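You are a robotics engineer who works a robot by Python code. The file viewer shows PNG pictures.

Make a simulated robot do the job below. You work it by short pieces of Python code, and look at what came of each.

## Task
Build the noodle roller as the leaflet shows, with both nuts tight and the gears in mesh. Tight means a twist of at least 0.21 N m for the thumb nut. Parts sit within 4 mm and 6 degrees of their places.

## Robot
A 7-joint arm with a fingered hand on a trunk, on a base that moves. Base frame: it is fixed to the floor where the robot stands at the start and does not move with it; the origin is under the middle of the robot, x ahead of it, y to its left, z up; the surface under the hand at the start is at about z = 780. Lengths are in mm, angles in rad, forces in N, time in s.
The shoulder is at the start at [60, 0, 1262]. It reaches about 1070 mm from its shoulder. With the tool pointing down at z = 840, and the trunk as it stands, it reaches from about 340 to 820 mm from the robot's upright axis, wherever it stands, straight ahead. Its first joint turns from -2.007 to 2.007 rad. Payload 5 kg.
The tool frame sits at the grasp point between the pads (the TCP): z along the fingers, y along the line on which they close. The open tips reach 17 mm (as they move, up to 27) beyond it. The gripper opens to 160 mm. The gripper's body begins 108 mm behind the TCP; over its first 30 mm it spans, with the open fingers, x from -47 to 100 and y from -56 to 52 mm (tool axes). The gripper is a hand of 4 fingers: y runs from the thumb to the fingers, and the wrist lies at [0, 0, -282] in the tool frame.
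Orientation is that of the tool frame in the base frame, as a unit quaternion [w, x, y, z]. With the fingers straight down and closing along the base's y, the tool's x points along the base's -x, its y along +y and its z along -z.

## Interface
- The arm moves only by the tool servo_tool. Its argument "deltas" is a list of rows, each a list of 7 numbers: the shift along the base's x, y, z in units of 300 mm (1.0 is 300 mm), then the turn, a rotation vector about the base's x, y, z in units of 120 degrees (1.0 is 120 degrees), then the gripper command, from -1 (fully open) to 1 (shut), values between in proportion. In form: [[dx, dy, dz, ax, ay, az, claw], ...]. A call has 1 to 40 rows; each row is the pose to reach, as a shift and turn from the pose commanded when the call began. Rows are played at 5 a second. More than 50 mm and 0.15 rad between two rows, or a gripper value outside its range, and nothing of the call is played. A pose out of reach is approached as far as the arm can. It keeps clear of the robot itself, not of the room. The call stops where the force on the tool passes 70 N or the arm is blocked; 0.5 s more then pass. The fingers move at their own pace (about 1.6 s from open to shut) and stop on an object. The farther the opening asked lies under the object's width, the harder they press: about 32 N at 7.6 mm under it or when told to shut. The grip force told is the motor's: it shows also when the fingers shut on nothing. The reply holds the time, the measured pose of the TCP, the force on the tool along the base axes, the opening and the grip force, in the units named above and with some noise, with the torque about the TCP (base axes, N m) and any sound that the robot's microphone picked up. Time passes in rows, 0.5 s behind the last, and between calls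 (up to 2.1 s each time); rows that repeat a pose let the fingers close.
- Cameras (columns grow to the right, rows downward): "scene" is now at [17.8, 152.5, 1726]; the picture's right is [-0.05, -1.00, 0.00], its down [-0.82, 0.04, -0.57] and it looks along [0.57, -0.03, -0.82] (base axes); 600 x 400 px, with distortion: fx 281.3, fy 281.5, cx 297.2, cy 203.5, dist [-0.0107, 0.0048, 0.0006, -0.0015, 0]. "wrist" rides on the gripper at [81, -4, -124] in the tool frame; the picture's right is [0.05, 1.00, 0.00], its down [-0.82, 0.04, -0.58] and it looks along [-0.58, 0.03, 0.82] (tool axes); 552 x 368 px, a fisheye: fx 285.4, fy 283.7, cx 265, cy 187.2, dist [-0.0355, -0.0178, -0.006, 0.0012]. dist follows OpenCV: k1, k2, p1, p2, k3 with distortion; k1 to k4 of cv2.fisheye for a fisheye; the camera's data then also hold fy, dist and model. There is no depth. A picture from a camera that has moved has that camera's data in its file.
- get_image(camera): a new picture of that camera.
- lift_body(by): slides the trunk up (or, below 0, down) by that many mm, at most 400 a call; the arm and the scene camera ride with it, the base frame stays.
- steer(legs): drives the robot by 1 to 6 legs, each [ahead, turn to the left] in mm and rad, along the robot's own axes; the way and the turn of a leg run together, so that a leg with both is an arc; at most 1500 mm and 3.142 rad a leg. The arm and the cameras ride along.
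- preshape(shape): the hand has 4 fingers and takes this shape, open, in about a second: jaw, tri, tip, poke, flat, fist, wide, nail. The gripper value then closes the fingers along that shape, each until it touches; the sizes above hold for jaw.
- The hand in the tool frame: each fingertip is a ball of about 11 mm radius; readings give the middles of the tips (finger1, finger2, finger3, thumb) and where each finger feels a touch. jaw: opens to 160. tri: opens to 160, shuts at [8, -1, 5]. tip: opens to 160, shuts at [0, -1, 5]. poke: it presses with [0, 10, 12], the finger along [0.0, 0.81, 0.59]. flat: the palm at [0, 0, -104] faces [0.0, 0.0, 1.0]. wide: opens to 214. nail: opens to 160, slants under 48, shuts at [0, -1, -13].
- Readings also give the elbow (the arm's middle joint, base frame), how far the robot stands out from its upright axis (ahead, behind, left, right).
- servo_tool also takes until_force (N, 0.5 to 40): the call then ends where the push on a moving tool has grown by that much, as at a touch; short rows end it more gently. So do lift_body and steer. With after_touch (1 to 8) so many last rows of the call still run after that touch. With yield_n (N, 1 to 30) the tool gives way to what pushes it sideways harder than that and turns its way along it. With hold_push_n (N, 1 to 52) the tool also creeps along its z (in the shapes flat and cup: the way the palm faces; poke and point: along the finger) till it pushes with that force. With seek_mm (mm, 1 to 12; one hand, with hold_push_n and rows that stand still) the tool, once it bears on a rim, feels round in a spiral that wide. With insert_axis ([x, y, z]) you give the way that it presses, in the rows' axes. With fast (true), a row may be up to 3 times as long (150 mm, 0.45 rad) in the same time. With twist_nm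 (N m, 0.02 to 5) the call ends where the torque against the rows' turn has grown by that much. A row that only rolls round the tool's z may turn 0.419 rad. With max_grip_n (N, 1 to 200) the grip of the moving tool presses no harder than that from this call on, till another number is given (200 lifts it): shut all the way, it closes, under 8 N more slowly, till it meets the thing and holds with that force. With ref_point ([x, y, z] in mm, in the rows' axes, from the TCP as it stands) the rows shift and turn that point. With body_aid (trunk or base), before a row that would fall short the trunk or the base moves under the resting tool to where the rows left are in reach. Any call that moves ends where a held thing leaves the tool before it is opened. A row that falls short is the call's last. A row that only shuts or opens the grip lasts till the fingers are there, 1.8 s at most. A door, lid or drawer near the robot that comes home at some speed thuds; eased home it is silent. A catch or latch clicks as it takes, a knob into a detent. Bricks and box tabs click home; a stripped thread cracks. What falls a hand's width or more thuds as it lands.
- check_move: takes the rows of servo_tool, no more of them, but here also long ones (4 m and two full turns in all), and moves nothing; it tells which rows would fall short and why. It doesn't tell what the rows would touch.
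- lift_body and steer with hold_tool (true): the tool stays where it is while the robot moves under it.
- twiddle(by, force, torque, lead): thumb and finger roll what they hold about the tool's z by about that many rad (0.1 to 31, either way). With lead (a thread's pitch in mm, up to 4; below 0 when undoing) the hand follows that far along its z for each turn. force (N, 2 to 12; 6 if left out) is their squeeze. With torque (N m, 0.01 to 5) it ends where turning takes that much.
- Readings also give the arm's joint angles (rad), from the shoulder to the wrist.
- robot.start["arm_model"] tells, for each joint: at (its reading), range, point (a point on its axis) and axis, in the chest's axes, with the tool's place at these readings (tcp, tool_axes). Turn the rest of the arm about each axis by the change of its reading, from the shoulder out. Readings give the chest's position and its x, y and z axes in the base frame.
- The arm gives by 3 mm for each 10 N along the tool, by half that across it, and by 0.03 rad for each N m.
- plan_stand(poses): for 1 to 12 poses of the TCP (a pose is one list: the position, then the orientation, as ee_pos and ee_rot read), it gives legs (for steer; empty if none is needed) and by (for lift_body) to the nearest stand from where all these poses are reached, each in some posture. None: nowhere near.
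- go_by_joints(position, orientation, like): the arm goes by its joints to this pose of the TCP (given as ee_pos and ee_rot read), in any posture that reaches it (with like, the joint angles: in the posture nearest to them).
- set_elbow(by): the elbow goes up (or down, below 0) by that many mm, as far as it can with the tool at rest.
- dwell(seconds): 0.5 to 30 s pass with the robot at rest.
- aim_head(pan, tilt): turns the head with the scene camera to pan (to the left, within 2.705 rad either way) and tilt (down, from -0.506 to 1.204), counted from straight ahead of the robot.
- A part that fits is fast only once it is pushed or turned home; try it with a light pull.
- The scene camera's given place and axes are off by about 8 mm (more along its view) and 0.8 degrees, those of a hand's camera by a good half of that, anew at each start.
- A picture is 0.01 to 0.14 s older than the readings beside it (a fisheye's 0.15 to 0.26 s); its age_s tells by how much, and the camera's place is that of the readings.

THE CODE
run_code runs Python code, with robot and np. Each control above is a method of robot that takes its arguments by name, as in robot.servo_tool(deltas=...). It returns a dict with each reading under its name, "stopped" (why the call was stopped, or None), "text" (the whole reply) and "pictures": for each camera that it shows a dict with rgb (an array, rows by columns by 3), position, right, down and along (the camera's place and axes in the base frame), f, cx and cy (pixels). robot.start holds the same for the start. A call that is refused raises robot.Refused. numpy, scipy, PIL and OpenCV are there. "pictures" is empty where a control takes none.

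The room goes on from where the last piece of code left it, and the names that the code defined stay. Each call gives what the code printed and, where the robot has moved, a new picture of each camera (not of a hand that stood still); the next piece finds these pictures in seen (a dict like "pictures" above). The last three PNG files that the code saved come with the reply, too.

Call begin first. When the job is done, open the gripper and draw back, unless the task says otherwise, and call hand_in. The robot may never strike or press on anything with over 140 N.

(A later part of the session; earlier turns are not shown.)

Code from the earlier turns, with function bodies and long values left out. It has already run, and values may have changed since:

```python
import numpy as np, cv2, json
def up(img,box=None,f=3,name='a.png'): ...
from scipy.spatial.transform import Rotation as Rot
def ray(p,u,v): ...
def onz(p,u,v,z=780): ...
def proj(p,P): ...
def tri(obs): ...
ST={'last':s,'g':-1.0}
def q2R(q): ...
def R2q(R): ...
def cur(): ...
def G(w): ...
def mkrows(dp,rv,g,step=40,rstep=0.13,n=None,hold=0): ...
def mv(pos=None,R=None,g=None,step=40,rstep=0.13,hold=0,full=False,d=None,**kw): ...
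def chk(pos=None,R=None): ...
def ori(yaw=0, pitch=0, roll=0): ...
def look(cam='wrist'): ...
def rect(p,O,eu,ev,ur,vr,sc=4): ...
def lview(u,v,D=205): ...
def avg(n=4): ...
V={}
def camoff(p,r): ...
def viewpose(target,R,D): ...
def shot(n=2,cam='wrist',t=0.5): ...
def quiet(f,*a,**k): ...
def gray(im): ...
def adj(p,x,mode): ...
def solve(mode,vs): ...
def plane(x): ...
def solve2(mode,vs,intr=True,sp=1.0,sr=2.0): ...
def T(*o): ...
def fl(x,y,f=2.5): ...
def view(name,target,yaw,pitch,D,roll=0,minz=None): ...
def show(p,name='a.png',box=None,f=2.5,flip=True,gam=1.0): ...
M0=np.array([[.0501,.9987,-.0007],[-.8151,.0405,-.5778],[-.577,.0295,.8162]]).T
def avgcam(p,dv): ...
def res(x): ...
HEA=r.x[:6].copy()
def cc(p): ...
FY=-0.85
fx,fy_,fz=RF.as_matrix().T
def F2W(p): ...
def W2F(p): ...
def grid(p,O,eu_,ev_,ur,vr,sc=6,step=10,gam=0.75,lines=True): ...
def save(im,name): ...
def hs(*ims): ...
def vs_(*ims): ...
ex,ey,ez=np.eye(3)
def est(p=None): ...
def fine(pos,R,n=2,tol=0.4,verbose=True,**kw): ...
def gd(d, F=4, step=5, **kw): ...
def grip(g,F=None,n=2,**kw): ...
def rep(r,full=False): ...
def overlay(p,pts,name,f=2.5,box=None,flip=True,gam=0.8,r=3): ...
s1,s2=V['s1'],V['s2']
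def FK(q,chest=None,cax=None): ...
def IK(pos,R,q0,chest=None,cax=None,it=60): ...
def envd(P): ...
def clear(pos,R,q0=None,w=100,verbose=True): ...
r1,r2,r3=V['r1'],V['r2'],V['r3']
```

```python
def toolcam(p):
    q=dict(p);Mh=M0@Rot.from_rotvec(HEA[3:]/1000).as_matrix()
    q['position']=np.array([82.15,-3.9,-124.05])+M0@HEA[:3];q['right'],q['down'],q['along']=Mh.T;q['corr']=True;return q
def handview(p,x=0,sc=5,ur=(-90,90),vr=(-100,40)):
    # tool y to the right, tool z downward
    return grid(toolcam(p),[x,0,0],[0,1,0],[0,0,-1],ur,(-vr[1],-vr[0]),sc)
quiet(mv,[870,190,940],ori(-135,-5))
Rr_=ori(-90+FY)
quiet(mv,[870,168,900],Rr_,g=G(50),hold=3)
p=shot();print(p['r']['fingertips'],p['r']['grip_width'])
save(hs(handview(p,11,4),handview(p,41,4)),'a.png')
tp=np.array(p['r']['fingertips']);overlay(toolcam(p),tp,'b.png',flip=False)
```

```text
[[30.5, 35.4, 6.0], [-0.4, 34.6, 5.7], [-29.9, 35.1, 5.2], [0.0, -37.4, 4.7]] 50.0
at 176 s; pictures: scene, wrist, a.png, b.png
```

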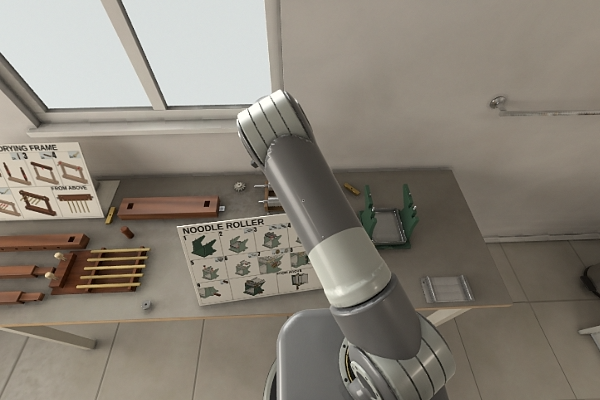

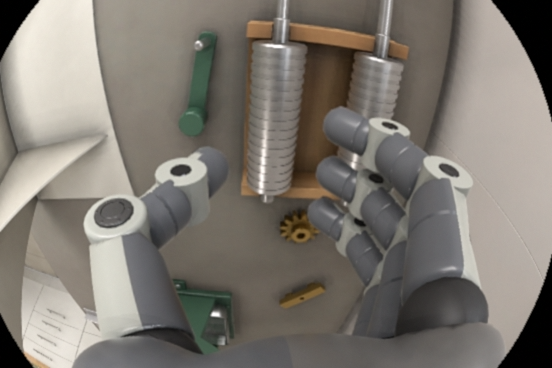

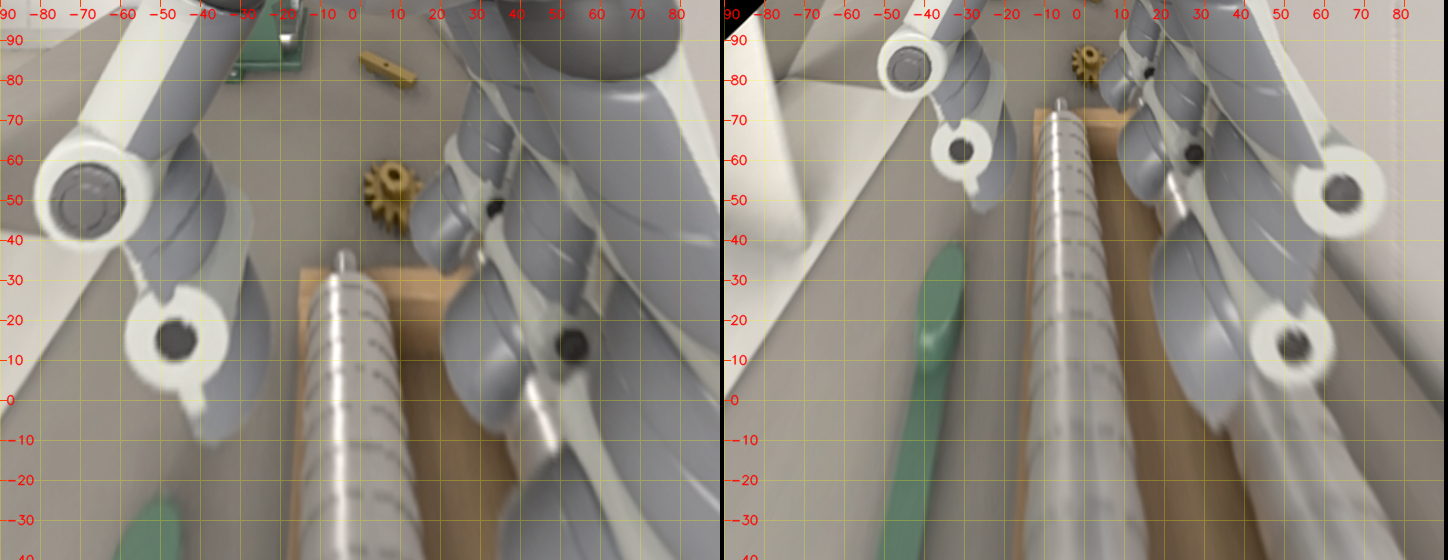

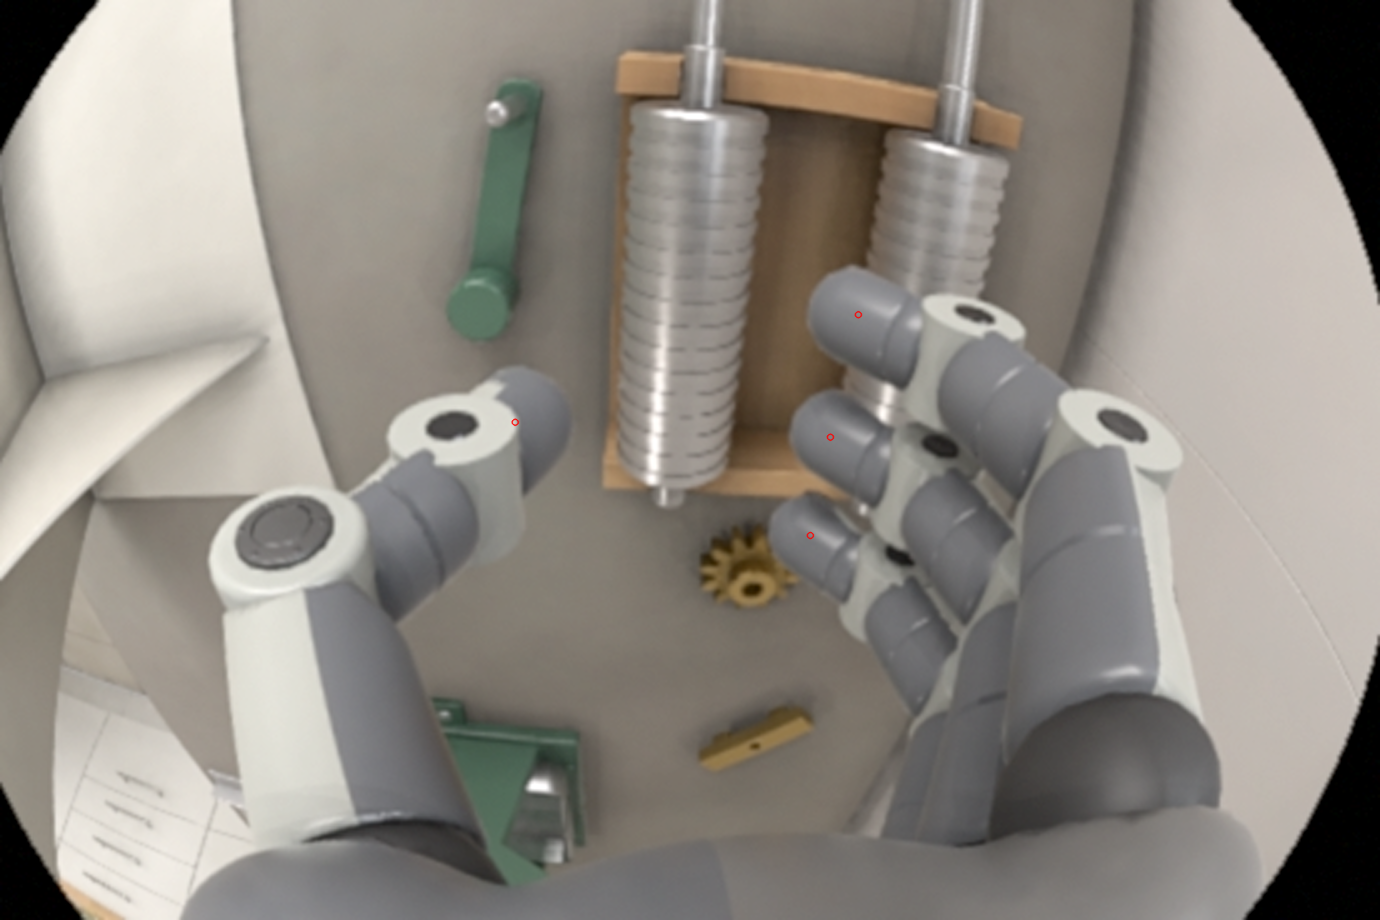

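```python
def tilt(R,axis,deg): return Rot.from_rotvec(np.array(axis,float)*np.radians(deg))*R
Rg=tilt(Rr_,fy_,-10);print(Rg.apply([0,0,1]))
RC=np.array([869.8,168,815.]);OFF=np.array([0,-1,4.5])
tg=RC-Rg.apply(OFF)
quiet(mv,tg+[0,0,45],Rg)
P,_=fine(tg+[0,0,35],Rg)
r=gd(tg-P,4,step=5)
if not r['stopped']:
    P,_=fine(tg,Rg,n=1,tol=0.8)
    grip(1,30,n=3)
    r=gd([0,0,30],20,step=5)
    print(rep(robot.dwell(seconds=1))['fingertips'])
```

```text
[ 0.17 -0.   -0.98]
at [871.06 168.77 855.15] err [1.05 0.77 0.55] roterr(mrad) [ 3.73  2.4  -0.13] F [0.08, 0.17, -0.22]
t 182.3 pos [870.9, 169.9, 819.4] F [-0.4, 0.0, -1.0] T [0.04, -0.03, 0.0] w 50.1 gf 0.1 STOP: None
at [870.39 167.07 820.42] err [ 0.38 -0.92  0.82] roterr(mrad) [4.1  2.4  0.25] F [0.09, -0.55, 0.07]
t 185.5 pos [870.4, 167.1, 820.9] F [-2.0, 0.6, 0.2] T [0.01, 0.01, 0.02] w 36.7 gf 29.8 STOP: None
   extra {'mean force': [-0.52, 0.08, 0.12], 'touch': [[30.0, 19.7, 6.0], [-0.1, 18.9, 6.2], [-30.0, 19.1, 6.5], [0.1, -20.8, 2.9]]}
   tips [[30.9, 26.5, 6.5], [-0.1, 26.7, 5.5], [-29.5, 26.9, 6.2], [0.1, -30.1, 2.7]] {'touch': [[30.0, 19.7, 6.0], [-0.1, 18.9, 6.2], [-30.0, 19.1, 6.5], [0.1, -20.8, 2.9]]}
t 187.1 pos [871.0, 169.2, 851.0] F [-0.8, 0.5, -4.4] T [0.01, -0.01, -0.02] w 36.1 gf 30.1 STOP: None
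   extra {'touch': [[29.9, 19.4, 5.7], [-0.4, 18.7, 6.0], [-30.0, 19.7, 5.8], [-0.4, -20.6, 3.1]]}
t 188.1 pos [872.2, 168.2, 849.9] F [-0.4, 0.0, -5.6] T [0.0, -0.01, 0.0] w 36.1 gf 29.7 STOP: None
   extra {'mean force': [0.1, 0.13, -5.23], 'touch': [[30.3, 19.6, 5.7], [-0.1, 18.3, 6.4], [-30.0, 18.9, 6.7], [-0.2, -21.4, 2.7]]}
[[30.9, 26.5, 6.5], [-0.1, 26.7, 5.5], [-29.5, 26.9, 6.2], [0.1, -30.1, 2.7]]
at 188 s; pictures: scene, wrist
```

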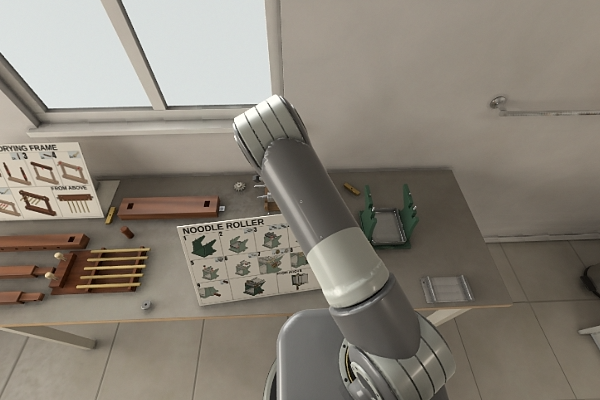

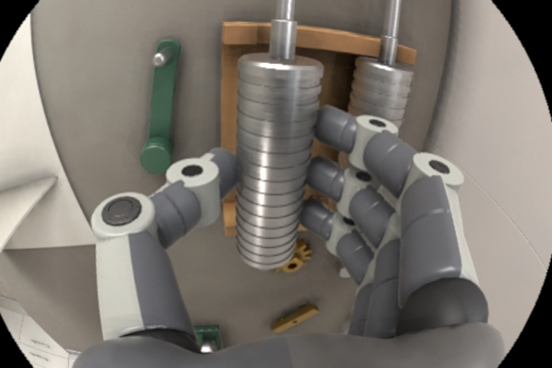

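```python
quiet(mv,d=[0,0,40],step=15,hold=2)
def raw(d,rv=(0,0,0),step=20,hold=0,rstep=0.13,**kw):
    r=robot.servo_tool(deltas=mkrows(np.array(d,float),np.array(rv,float),ST['g'],step=step,rstep=rstep,hold=hold),**kw);ST['last']=r;return r
def shiftpx(a,b,box):
    x0,y0,x1,y1=box;A=cv2.cvtColor(a['rgb'],cv2.COLOR_RGB2GRAY).astype(np.float32);B=cv2.cvtColor(b['rgb'],cv2.COLOR_RGB2GRAY).astype(np.float32)
    c_=cv2.matchTemplate(B[y0-14:y1+14,x0-14:x1+14],A[y0:y1,x0:x1],cv2.TM_CCOEFF_NORMED);_,mx,_,(u,v)=cv2.minMaxLoc(c_)
    u=min(max(u,1),27);v=min(max(v,1),27)
    return np.array([u-14+0.5*(c_[v,u-1]-c_[v,u+1])/(c_[v,u-1]-2*mx+c_[v,u+1]),v-14+0.5*(c_[v-1,u]-c_[v+1,u])/(c_[v-1,u]-2*mx+c_[v+1,u])])
p0=shot();e0=est(p0)[0];cum=np.zeros(3)
cp=np.array([810.4,229.3,818]);u,v=proj(cc(p0),cp)[0].astype(int);box=(u-18,v-18,u+22,v+40);print(box)
for d in [(3,0,0),(-3,0,0),(-3,0,0),(3,0,0),(0,3,0),(0,-3,0),(1,0,0),(1,0,0),(-1,0,0),(-1,0,0),(0,0,20),(0,0,-20),(-20,0,0),(20,0,0)]:
    raw(d);cum+=d;p=shot();e=est(p)[0]
    q=dict(cc(p0));q['position']=q['position']+cum
    exp=proj(q,cp+[0,0,-20])[0]-proj(cc(p0),cp+[0,0,-20])[0]
    print(cum,'ee-cmd',np.array(p['r']['ee_pos'])-e0-cum,'cam-cmd',2*e-np.array(p['r']['ee_pos'])-e0-cum,'px err',shiftpx(p0,p,box)-exp if abs(cum).max()<5 else '')
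```

```text
(np.int64(149), np.int64(32), np.int64(189), np.int64(90))
[3. 0. 0.] ee-cmd [-0.05 -1.81  0.47] cam-cmd [-1.84 -1.41  0.01] px err [ 0.67 -0.73]
[0. 0. 0.] ee-cmd [-0.55 -0.01  0.77] cam-cmd [-2.42 -1.89  0.56] px err [ 1.14 -1.21]
[-3.  0.  0.] ee-cmd [-0.65 -1.11  2.77] cam-cmd [-2.26 -1.92  0.56] px err [ 1.01 -1.87]
[0. 0. 0.] ee-cmd [-0.55 -0.11  1.97] cam-cmd [-1.9  -2.19  0.68] px err [ 0.22 -1.32]
[0. 3. 0.] ee-cmd [ 0.25 -2.41  1.87] cam-cmd [-1.67 -2.11  1.01] px err [ 0.98 -2.21]
[0. 0. 0.] ee-cmd [-0.35 -1.71  1.47] cam-cmd [-1.2  -2.26 -0.16] px err [ 0.5  -1.77]
[1. 0. 0.] ee-cmd [-1.15 -2.31  0.77] cam-cmd [-2.08 -3.61 -0.07] px err [ 1.25 -2.99]
[2. 0. 0.] ee-cmd [-0.85 -1.21  0.97] cam-cmd [-0.87 -1.7   0.28] px err [ 0.01 -2.4 ]
[1. 0. 0.] ee-cmd [-0.05 -1.91  0.77] cam-cmd [-0.42 -1.59 -0.49] px err [-0.45 -1.9 ]
[0. 0. 0.] ee-cmd [ 0.15 -2.11  2.47] cam-cmd [-1.52 -2.6   0.64] px err [-0.48 -1.56]
[ 0.  0. 20.] ee-cmd [-0.45 -1.41  0.97] cam-cmd [ 0.35 -2.09 -0.2 ] px err 
[0. 0. 0.] ee-cmd [ 0.35 -0.81  1.77] cam-cmd [-0.55 -2.71  1.91] px err [-0.67 -1.57]
[-20.   0.   0.] ee-cmd [1.95 0.29 0.97] cam-cmd [-0.27 -0.87  0.45] px err 
[0. 0. 0.] ee-cmd [1.55 0.29 2.27] cam-cmd [-1.11 -1.55 -0.01] px err [-1.97 -0.33]
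at 205 s; pictures: scene, wrist
```

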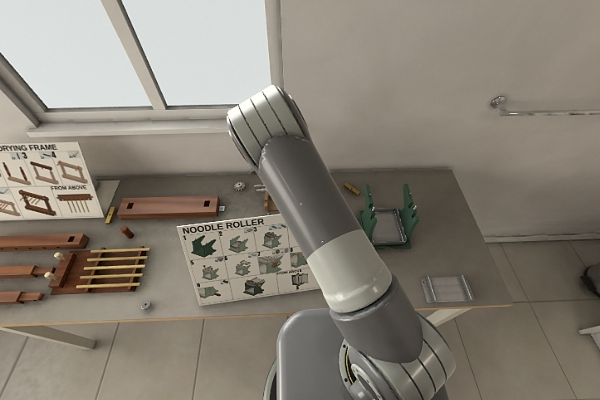

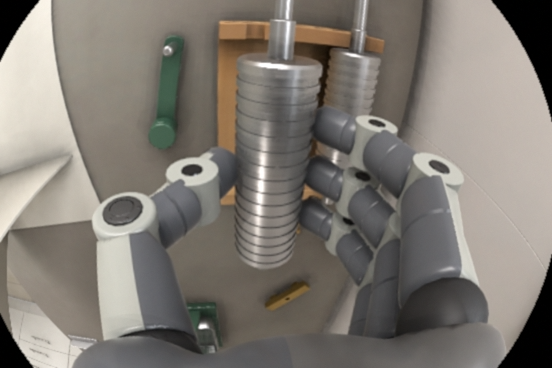

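```python
def circ(c,ax,r,n=48):
    ax=np.array(ax,float);ax/=np.linalg.norm(ax);a=np.cross(ax,[0.3,0.5,0.81]);a/=np.linalg.norm(a);b=np.cross(ax,a)
    t=np.linspace(0,2*np.pi,n+1);return np.array(c,float)+r*(np.cos(t)[:,None]*a+np.sin(t)[:,None]*b)
def draw(p,curves,name=None,box=None,f=4,gam=0.8,flip=False,cols=None):
    im=(255*(p['rgb']/255.)**gam).astype(np.uint8);q=cc(p);o=np.zeros(2)
    if box is not None: im=im[box[1]:box[3],box[0]:box[2]];o=np.array(box[:2])
    im=cv2.resize(np.ascontiguousarray(im),None,fx=f,fy=f,interpolation=cv2.INTER_CUBIC)
    for i,c_ in enumerate(curves):
        uv=((proj(q,np.array(c_))-o+.5)*f-.5)*16;col=(255,0,0) if cols is None else cols[i]
        if len(uv)==1: cv2.circle(im,tuple(uv[0].astype(int)),32,col,1,cv2.LINE_AA,4)
        else: cv2.polylines(im,[uv.astype(np.int32)],False,col,1,cv2.LINE_AA,4)
    if flip: im=im[::-1,::-1]
    if name: save(im,name)
    return im
def line(a,b,n=12): return np.array(a,float)+np.linspace(0,1,n)[:,None]*(np.array(b,float)-np.array(a,float))
quiet(mv,[868,150,1000],Rr_,step=20)
quiet(mv,[820,-60,1020],ori(-150),step=20,rstep=0.1)
Rp=ori(-270+FY)
quiet(mv,F2W([21,0,1000]),ori(-210),step=20,rstep=0.1)
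quiet(mv,F2W([21,0,990]),Rp,step=20,rstep=0.1)
P,_=fine(F2W([20,0,965]),Rp)
p=shot();print(p['r']['joint angles'],p['r']['fingertips'],p['r'].get('touch'))
def rollermodel(y=-1,z=4.5,x0=0,L=64): return [circ([x0+L,y,z],ex,20),circ([x0-L,y,z],ex,20),circ([x0+L+18,y,z],ex,6),circ([x0+L,y,z],ex,6),circ([x0,y,z],ex,20)]
draw(toolcam(p),rollermodel(),'a.png',(180,0,380,290),4);
```

```text
at [ 757.89 -214.88  966.17] err [ 0.79 -0.68  1.17] roterr(mrad) [ 3.36  5.17 -5.12] F [0.14, -0.04, -5.25]
[-0.415, 1.162, -1.183, 1.801, 0.843, 1.337, 1.56] [[30.9, 26.5, 6.5], [-0.1, 26.7, 5.5], [-29.5, 26.9, 6.2], [0.3, -31.1, 3.8]] [[30.1, 20.1, 5.8], [-0.6, 19.0, 5.9], [-30.9, 19.0, 6.0], [-0.3, -21.0, 4.0]]
at 217 s; pictures: scene, wrist, a.png
```

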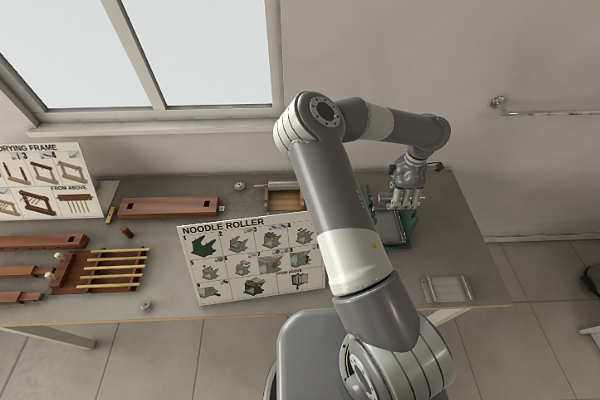

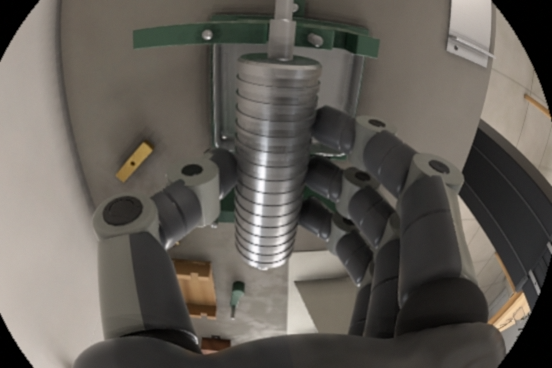

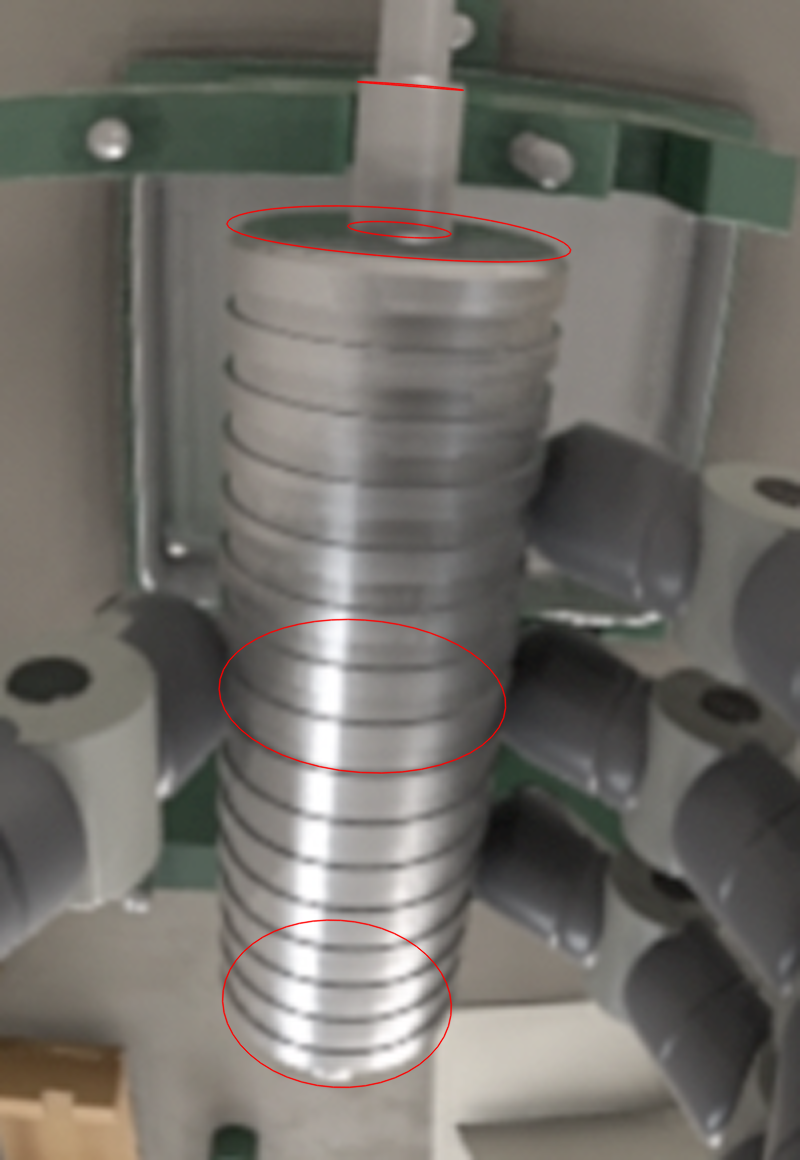

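```python
def framemodel():
    cs=[]
    for y in(-78.5,-66.5,66.5,78.5):
        pr=[(-44,918),(-27.5,918),(-27.5,898),(-14,898),(-14,918),(14,918),(14,898),(27.7,898),(27.7,918),(114,918)]
        cs.append(np.vstack([line(F2W([a[0],y,a[1]]),F2W([b[0],y,b[1]]),5) for a,b in zip(pr[:-1],pr[1:])]))
    for y in(-72.5,72.5):
        cs+= [circ(F2W([0,y,918]),ez,3),circ(F2W([0,y,940]),ez,2),circ(F2W([61.8,y,918]),ez,2.5),circ(F2W([61.8,y,929]),ez,2)]
    return cs
r=gd(F2W([19.9,0,932])-P,3,step=4)
p=shot();P,Rn=est(p);print(W2F(P),(Rn*Rp.inv()).as_rotvec()*1000)
draw(p,framemodel(),'a.png',(150,0,400,300),4);
```

```text
t 219.8 pos [757.7, -216.6, 930.7] F [0.0, 0.1, -5.5] T [0.0, 0.0, -0.02] w 35.1 gf 30.4 STOP: None
   extra {'touch': [[29.9, 18.4, 5.7], [-0.2, 18.3, 5.7], [-30.1, 18.5, 6.1], [0.2, -20.9, 4.6]]}
[ 20.35  -0.85 930.91] [ 3.97  4.51 -4.7 ]
at 220 s; pictures: scene, wrist, a.png
```

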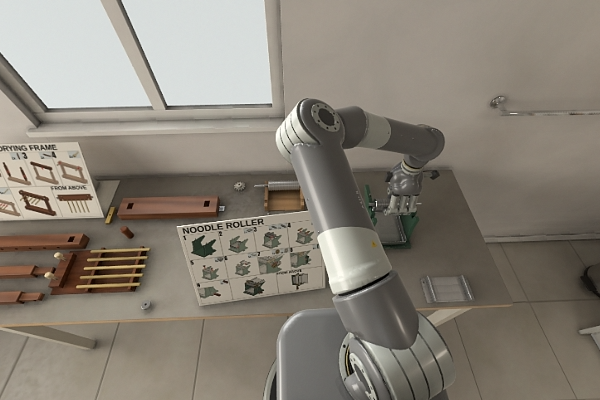

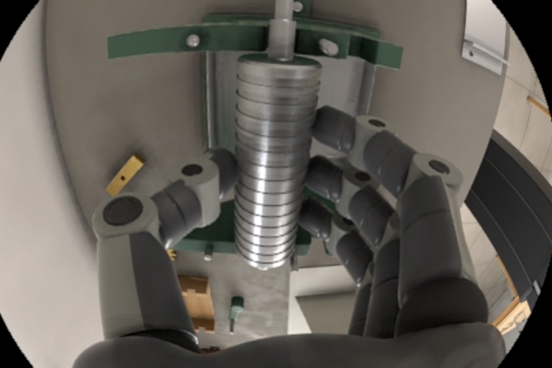

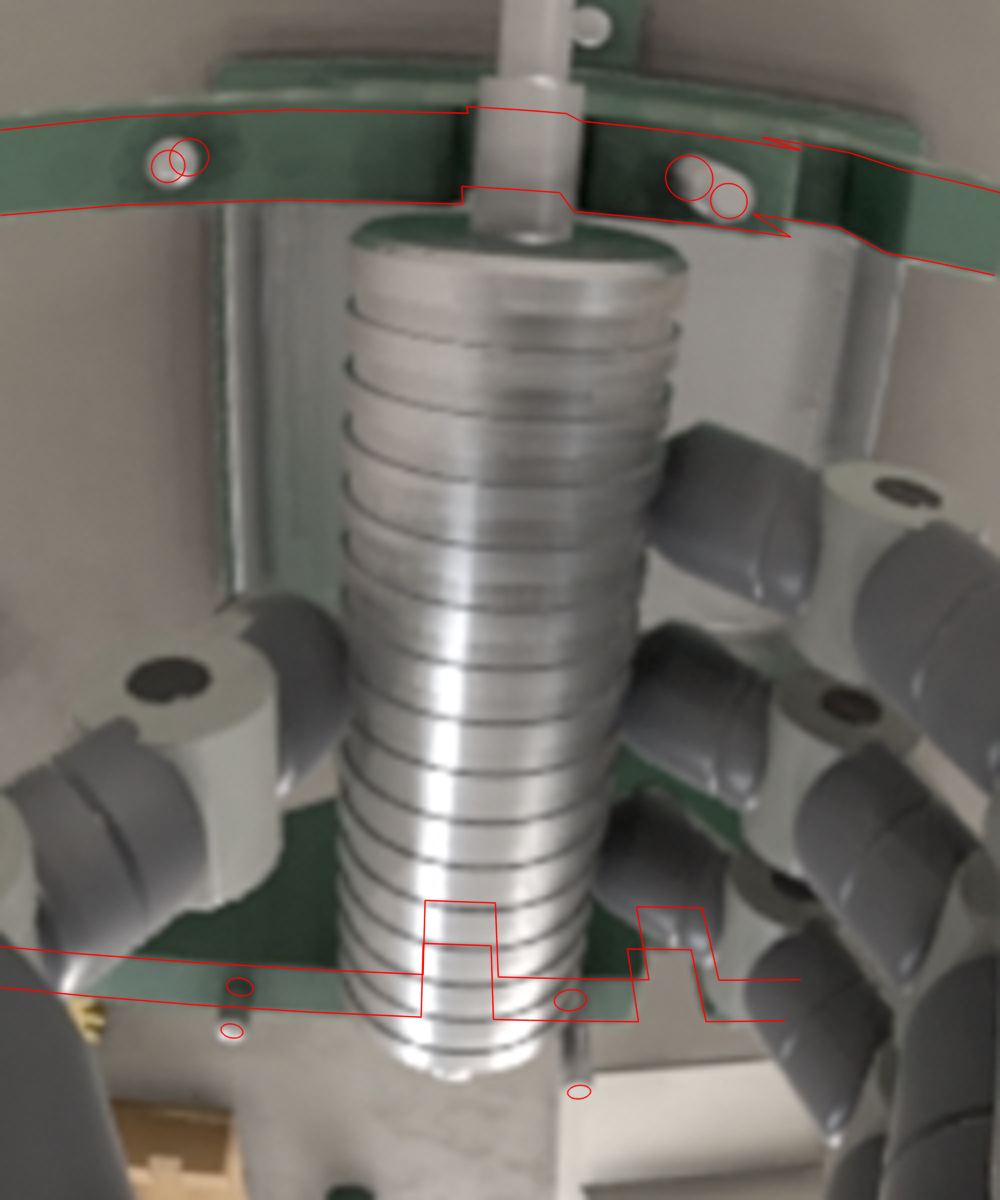

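```python
r=gd([-0.3,0.5,-26],6,step=2)
r=rep(robot.dwell(seconds=1));print(W2F(est()[0]))
```

```text
t 223.6 pos [757.8, -213.6, 910.9] F [-1.0, 0.1, -3.3] T [-0.05, 0.0, 0.02] w 35.1 gf 30.0 STOP: stopped in row 14: the force on the tool changed by as much as was asked; the commanded pose now lies on the row's line, as far along as the tool got
   extra {'touch': [[29.5, 19.1, 5.6], [-0.3, 18.7, 6.9], [-30.5, 18.7, 6.3], [0.2, -21.3, 3.9]], 'stopped in row 14': "the force on the tool changed by as much as was asked; the commanded pose now lies on the row's line, as far along as the tool got"}
t 224.6 pos [757.8, -213.7, 910.9] F [0.3, 0.2, -5.4] T [-0.02, 0.03, 0.01] w 35.1 gf 29.8 STOP: None
   extra {'mean force': [-0.12, 0.12, -4.57], 'touch': [[29.7, 19.6, 5.6], [0.0, 18.6, 5.3], [-30.3, 18.9, 6.2], [0.0, -20.7, 4.0]]}
[ 20.31   0.48 910.87]
at 225 s; pictures: scene, wrist
```

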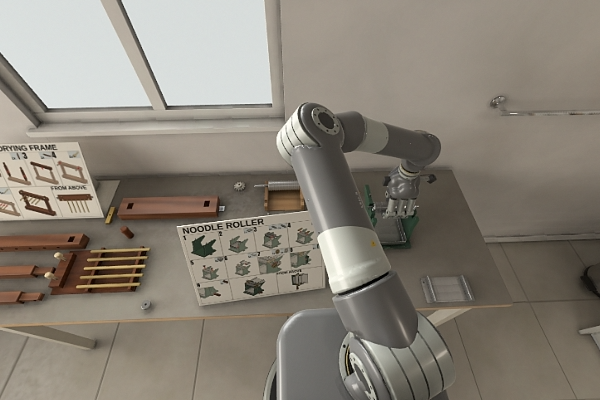

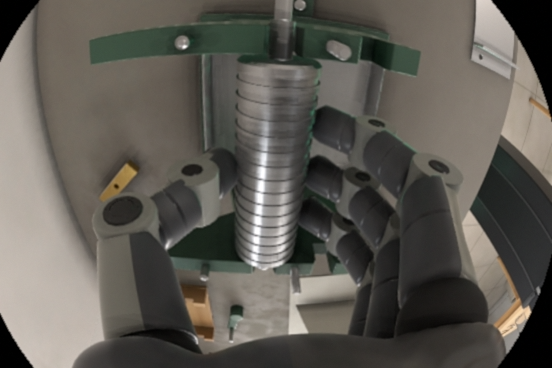

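```python
rep(raw([0,0,-1.5],hold=2))
grip(G(56),n=3)
r=gd([0,0,45],4,step=8)
quiet(mv,d=[0,0,40]);p=shot();V['a1']=p
def rollerW(x,z=904.5,y=0): return [circ(F2W([x,y+64,z]),fy_,20),circ(F2W([x,y-64,z]),fy_,20),circ(F2W([x,y-82,z]),fy_,6),circ(F2W([x,y+82,z]),fy_,6)]
draw(p,framemodel()+rollerW(21),'a.png',(150,0,400,300),4);
quiet(mv,[800,-100,1020],ori(-200))
quiet(mv,[880,100,1000],ori(-130))
Rg=tilt(Rr_,fy_,-18)
RC=np.array([949.5,166.5,815.]);tg=RC-Rg.apply(OFF)
clear(tg,Rg,w=40);clear(tg+[0,0,60],Rg,w=40)
```

```text
t 225.7 pos [757.6, -213.7, 910.7] F [2.1, 0.3, 2.0] T [-0.06, -0.03, 0.0] w 35.2 gf 30.6 STOP: None
   extra {'mean force': [1.18, -0.27, 0.98], 'touch': [[29.9, 18.3, 6.2], [0.3, 19.2, 6.3], [-30.0, 19.0, 5.8], [-0.3, -20.7, 3.9]]}
t 227.7 pos [757.5, -213.4, 910.7] F [0.6, 0.4, -0.4] T [0.02, -0.04, 0.0] w 54.8 gf 0.0 STOP: None
   extra {'mean force': [-0.24, 0.18, -0.2]}
   tips [[30.3, 37.6, 6.4], [-0.5, 37.5, 6.3], [-30.6, 38.5, 6.2], [0.9, -40.2, 4.6]] {}
t 230.0 pos [756.3, -214.4, 955.5] F [-0.2, 0.6, 0.1] T [0.0, -0.02, 0.02] w 54.8 gf 0.2 STOP: None
IK err 0.0 [-0.52  1.2  -0.38  1.38  0.55  0.42 -0.26] {'leaf': (110, 'fore0.8'), 'wall': (38, 'k1'), 'sill': (68, 'palm'), 'table': (18, 'th')}
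IK err 0.0 [-0.56  1.08 -0.43  1.44  0.5   0.5  -0.26] {'leaf': (149, 'fore0.8'), 'wall': (38, 'k1'), 'sill': (50, 'palm'), 'table': (78, 'th')}
at 236 s; pictures: scene, wrist, a.png
```

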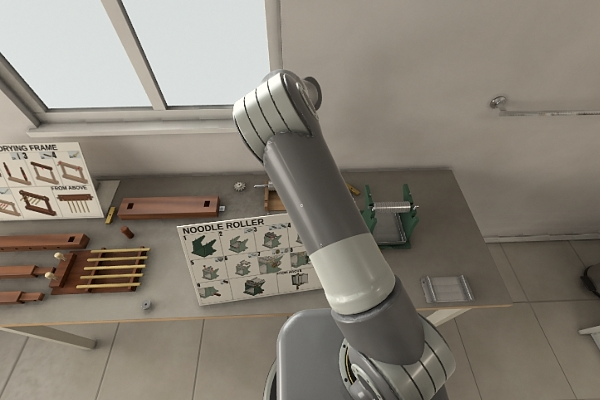

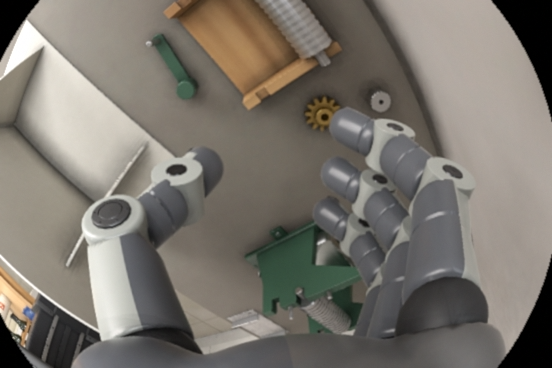

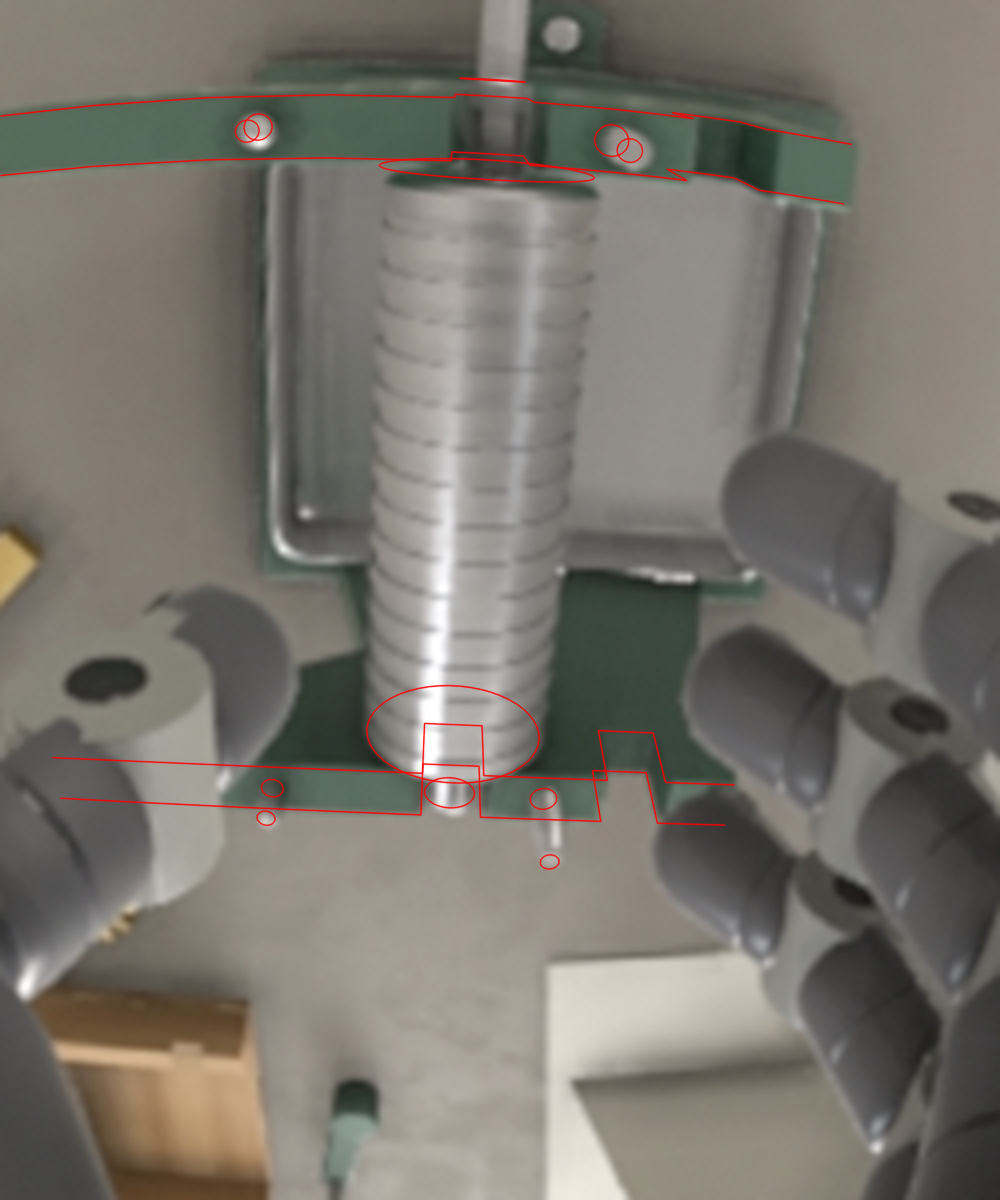

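```python
quiet(mv,[930,166,920],Rg)
quiet(mv,tg+[0,0,45],Rg)
P,_=fine(tg+[0,0,35],Rg,n=1)
r=gd(tg-P,4,step=5)
if not r['stopped']:
    P,_=fine(tg,Rg,n=1,tol=1.2)
    grip(1,30,n=3)
    r=gd([0,0,30],20,step=5)
    p=shot();print(p['r']['fingertips'],p['r']['mean force'])
    draw(toolcam(p),rollermodel(),'a.png',(180,0,380,290),4);
```

```text
at [949.06 166.04 854.09] err [ 0.   -0.46 -0.5 ] roterr(mrad) [-2.29  3.68  3.07] F [-0.04, -0.14, -0.08]
t 242.3 pos [950.9, 167.5, 820.1] F [0.1, -0.3, -0.4] T [-0.01, 0.03, 0.0] w 55.1 gf 0.1 STOP: None
at [948.45 167.06 819.73] err [-0.61  0.55  0.14] roterr(mrad) [-1.94  5.13 -5.77] F [0.01, -0.48, 0.2]
t 246.3 pos [950.0, 166.1, 819.1] F [-1.2, 0.7, 0.4] T [0.05, -0.02, -0.02] w 35.6 gf 29.8 STOP: None
   extra {'mean force': [-0.14, 0.45, 0.22], 'touch': [[29.9, 20.6, 4.9], [0.2, 20.9, 5.2], [-30.0, 20.6, 4.3], [-0.5, -20.0, 5.0]]}
   tips [[29.9, 28.1, 6.3], [0.1, 28.0, 5.6], [-29.5, 28.0, 6.0], [-0.9, -29.0, 4.1]] {'touch': [[29.9, 20.6, 4.9], [0.2, 20.9, 5.2], [-30.0, 20.6, 4.3], [-0.5, -20.0, 5.0]]}
t 248.2 pos [949.3, 167.2, 849.4] F [0.0, -0.2, -4.3] T [-0.02, 0.02, -0.03] w 35.5 gf 29.8 STOP: None
   extra {'touch': [[30.1, 20.3, 5.0], [0.4, 19.9, 5.2], [-30.3, 20.7, 5.4], [0.2, -19.3, 5.5]]}
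[[29.9, 28.1, 6.3], [0.1, 28.0, 5.6], [-29.5, 28.0, 6.0], [-0.9, -29.0, 4.1]] [0.16, -0.06, -5.47]
at 249 s; pictures: scene, wrist, a.png
```

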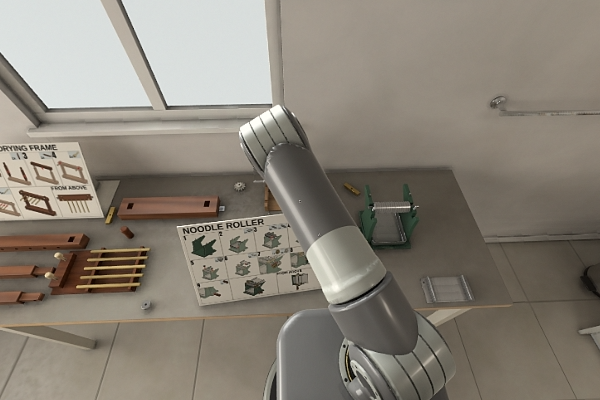

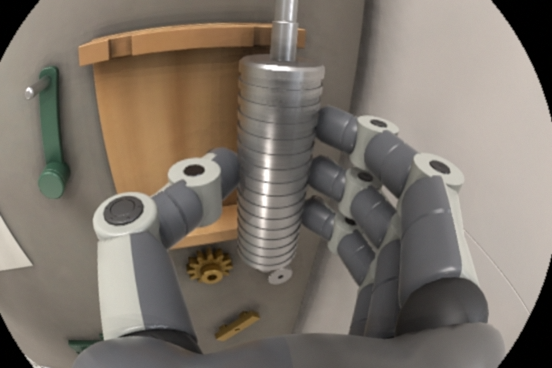

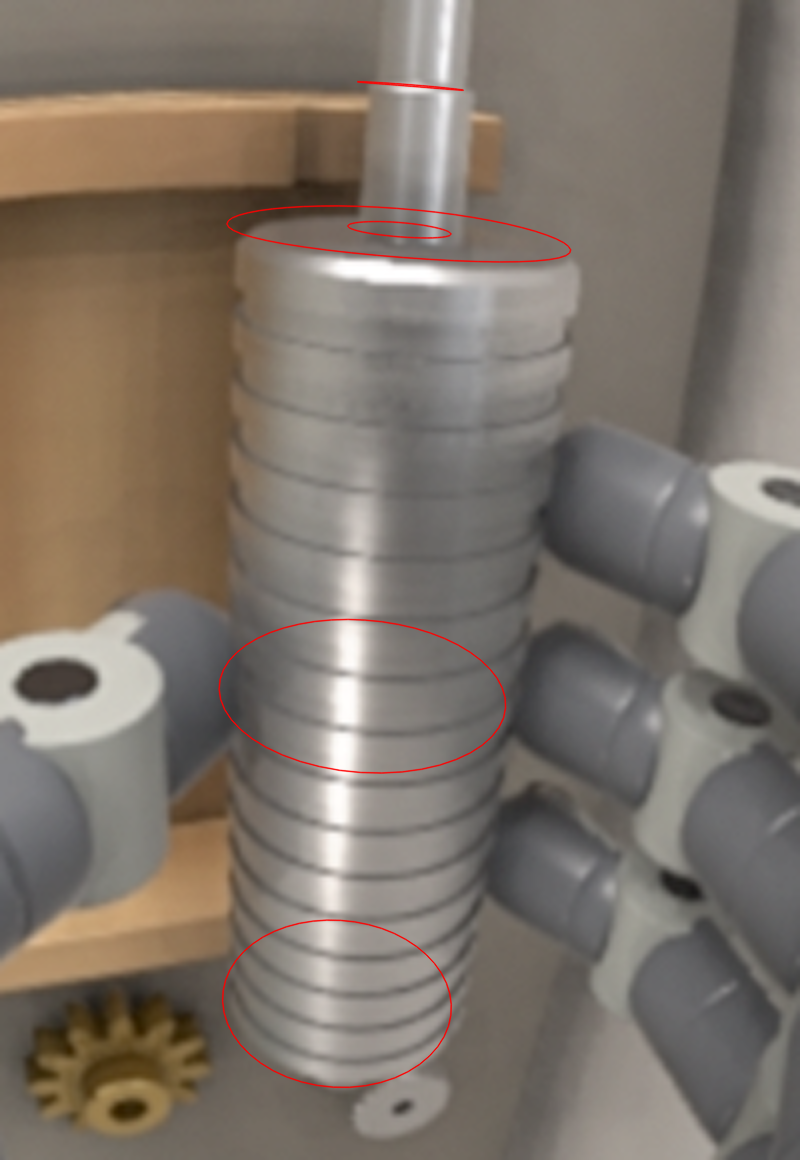

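```python
quiet(mv,[900,160,950],tilt(Rr_,fy_,-10),step=20)
quiet(mv,[868,140,1020],Rr_,step=20)
quiet(mv,[820,-60,1030],ori(-150),step=20,rstep=0.1)
quiet(mv,F2W([-21,0,1020]),ori(-210),step=20,rstep=0.1)
quiet(mv,F2W([-21,0,1000]),Rp,step=20,rstep=0.1)
Rq=tilt(Rp,fy_,-52);print(Rq.apply([0,0,1]),Rq.apply([0,1,0]))
OFF2=np.array([-0.8,-0.2,4.2]);tg=F2W([-21,0,904.5])-Rq.apply(OFF2)
chk(tg+[0,0,70],Rq);chk(tg,Rq)
```

```text
[ 0.79 -0.01 -0.62] [-0.62  0.01 -0.79]
every row is in reach
fingertips at the last pose, as now bent (base frame): [[698.0, -243.0, 951.0], [699.0, -213.0, 951.0], [699.0, -183.0, 951.0], [732.0, -214.0, 997.0]]
every row is in reach
fingertips at the last pose, as now bent (base frame): [[698.0, -243.0, 881.0], [699.0, -213.0, 881.0], [699.0, -183.0, 881.0], [732.0, -214.0, 927.0]]
at 260 s; pictures: scene, wrist
```

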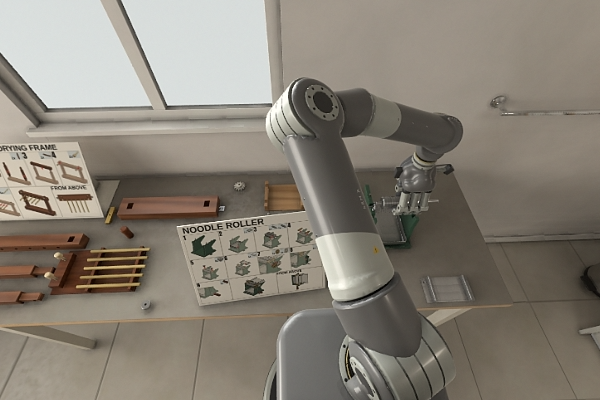

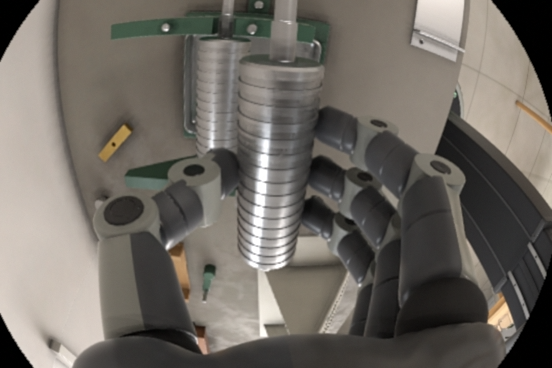

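```python
r=quiet(mv,tg+[0,0,65],Rq,step=20,rstep=0.08);print(r['elbow'],r['joint angles'])
P,_=fine(tg+[0,0,45],Rq,n=2,tol=0.8)
p=shot();print(p['r']['fingertips'],p['r']['elbow'])
save(hs(draw(toolcam(p),rollermodel(-0.2,4.2,-0.8),None,(150,0,400,300),3),draw(p,framemodel()+rollerW(21,y=1.5),None,(150,0,400,300),3)),'a.png')
```

```text
[600.9, 19.5, 1446.1] [-0.155, 1.023, -0.869, 2.463, 1.951, 1.674, 0.08]
at [ 712.55 -213.72  951.28] err [-0.11  0.62 -0.65] roterr(mrad) [-2.24  1.34  2.  ] F [-0.41, -0.42, -4.82]
[[29.9, 28.1, 6.3], [0.1, 28.0, 5.6], [-29.5, 28.0, 6.0], [-0.9, -29.0, 4.1]] [610.2, 13.9, 1424.9]
at 266 s; pictures: scene, wrist, a.png
```

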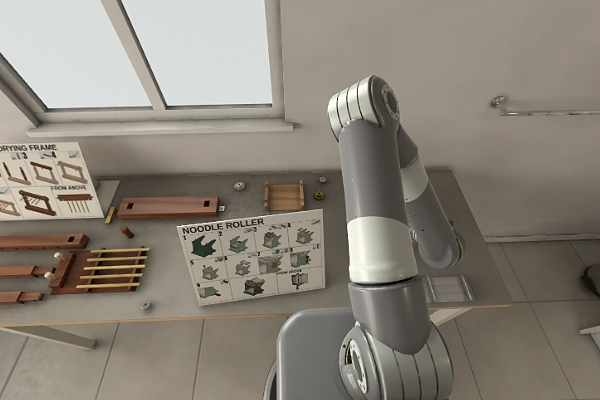

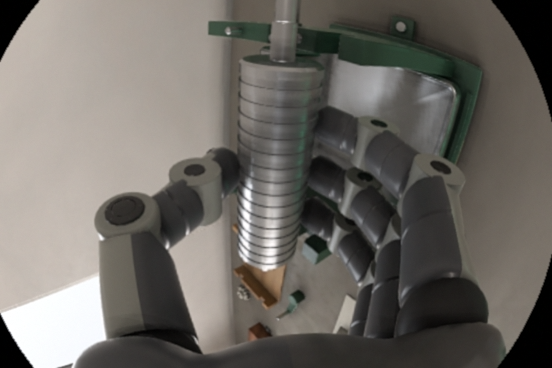

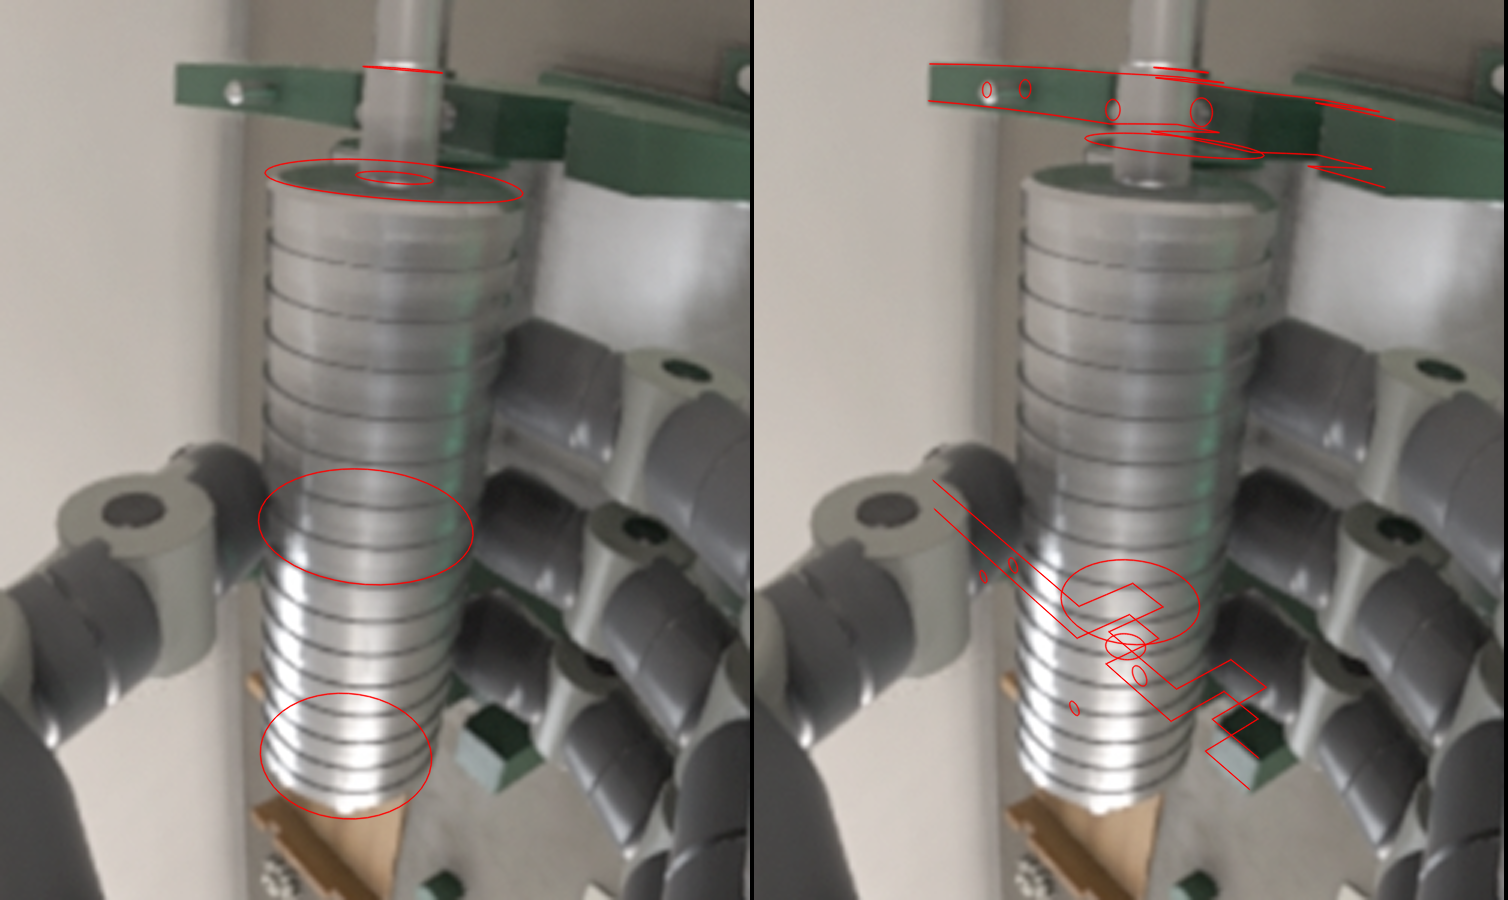

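```python
OFF2=np.array([-1.0,0.0,4.8]);tg=F2W([-21,0.3,904.5])-Rq.apply(OFF2)
r=gd(tg+[0,0,22]-P,4,step=4)
P,Rn=est();print(W2F(P+Rn.apply(OFF2)))
if not r['stopped']:
    d=tg-P;r=gd([d[0]*0.7,d[1]*0.7,-26],6,step=2)
    P,Rn=est();print(W2F(P+Rn.apply(OFF2)),ST['last']['mean force'],ST['last']['torque'])
```

```text
t 268.0 pos [713.1, -214.8, 929.1] F [-0.1, 1.0, -4.4] T [-0.01, 0.06, 0.02] w 34.5 gf 29.7 STOP: None
   extra {'touch': [[29.7, 20.5, 4.6], [-0.5, 19.5, 5.8], [-30.9, 19.8, 4.6], [0.4, -19.4, 5.6]]}
[-20.12   0.46 926.11]
t 271.8 pos [712.1, -214.9, 908.3] F [-0.7, 0.4, -3.0] T [0.12, 0.04, -0.01] w 34.5 gf 30.0 STOP: stopped in row 14: the force on the tool changed by as much as was asked; the commanded pose now lies on the row's line, as far along as the tool got
   extra {'touch': [[30.3, 20.1, 4.9], [0.2, 20.1, 4.8], [-29.4, 19.6, 4.8], [0.1, -20.4, 5.7]], 'stopped in row 14': "the force on the tool changed by as much as was asked; the commanded pose now lies on the row's line, as far along as the tool got"}
[-21.59  -0.06 905.38] [-2.18, 0.15, -3.39] [0.1, 0.04, -0.05]
at 272 s; pictures: scene, wrist
```

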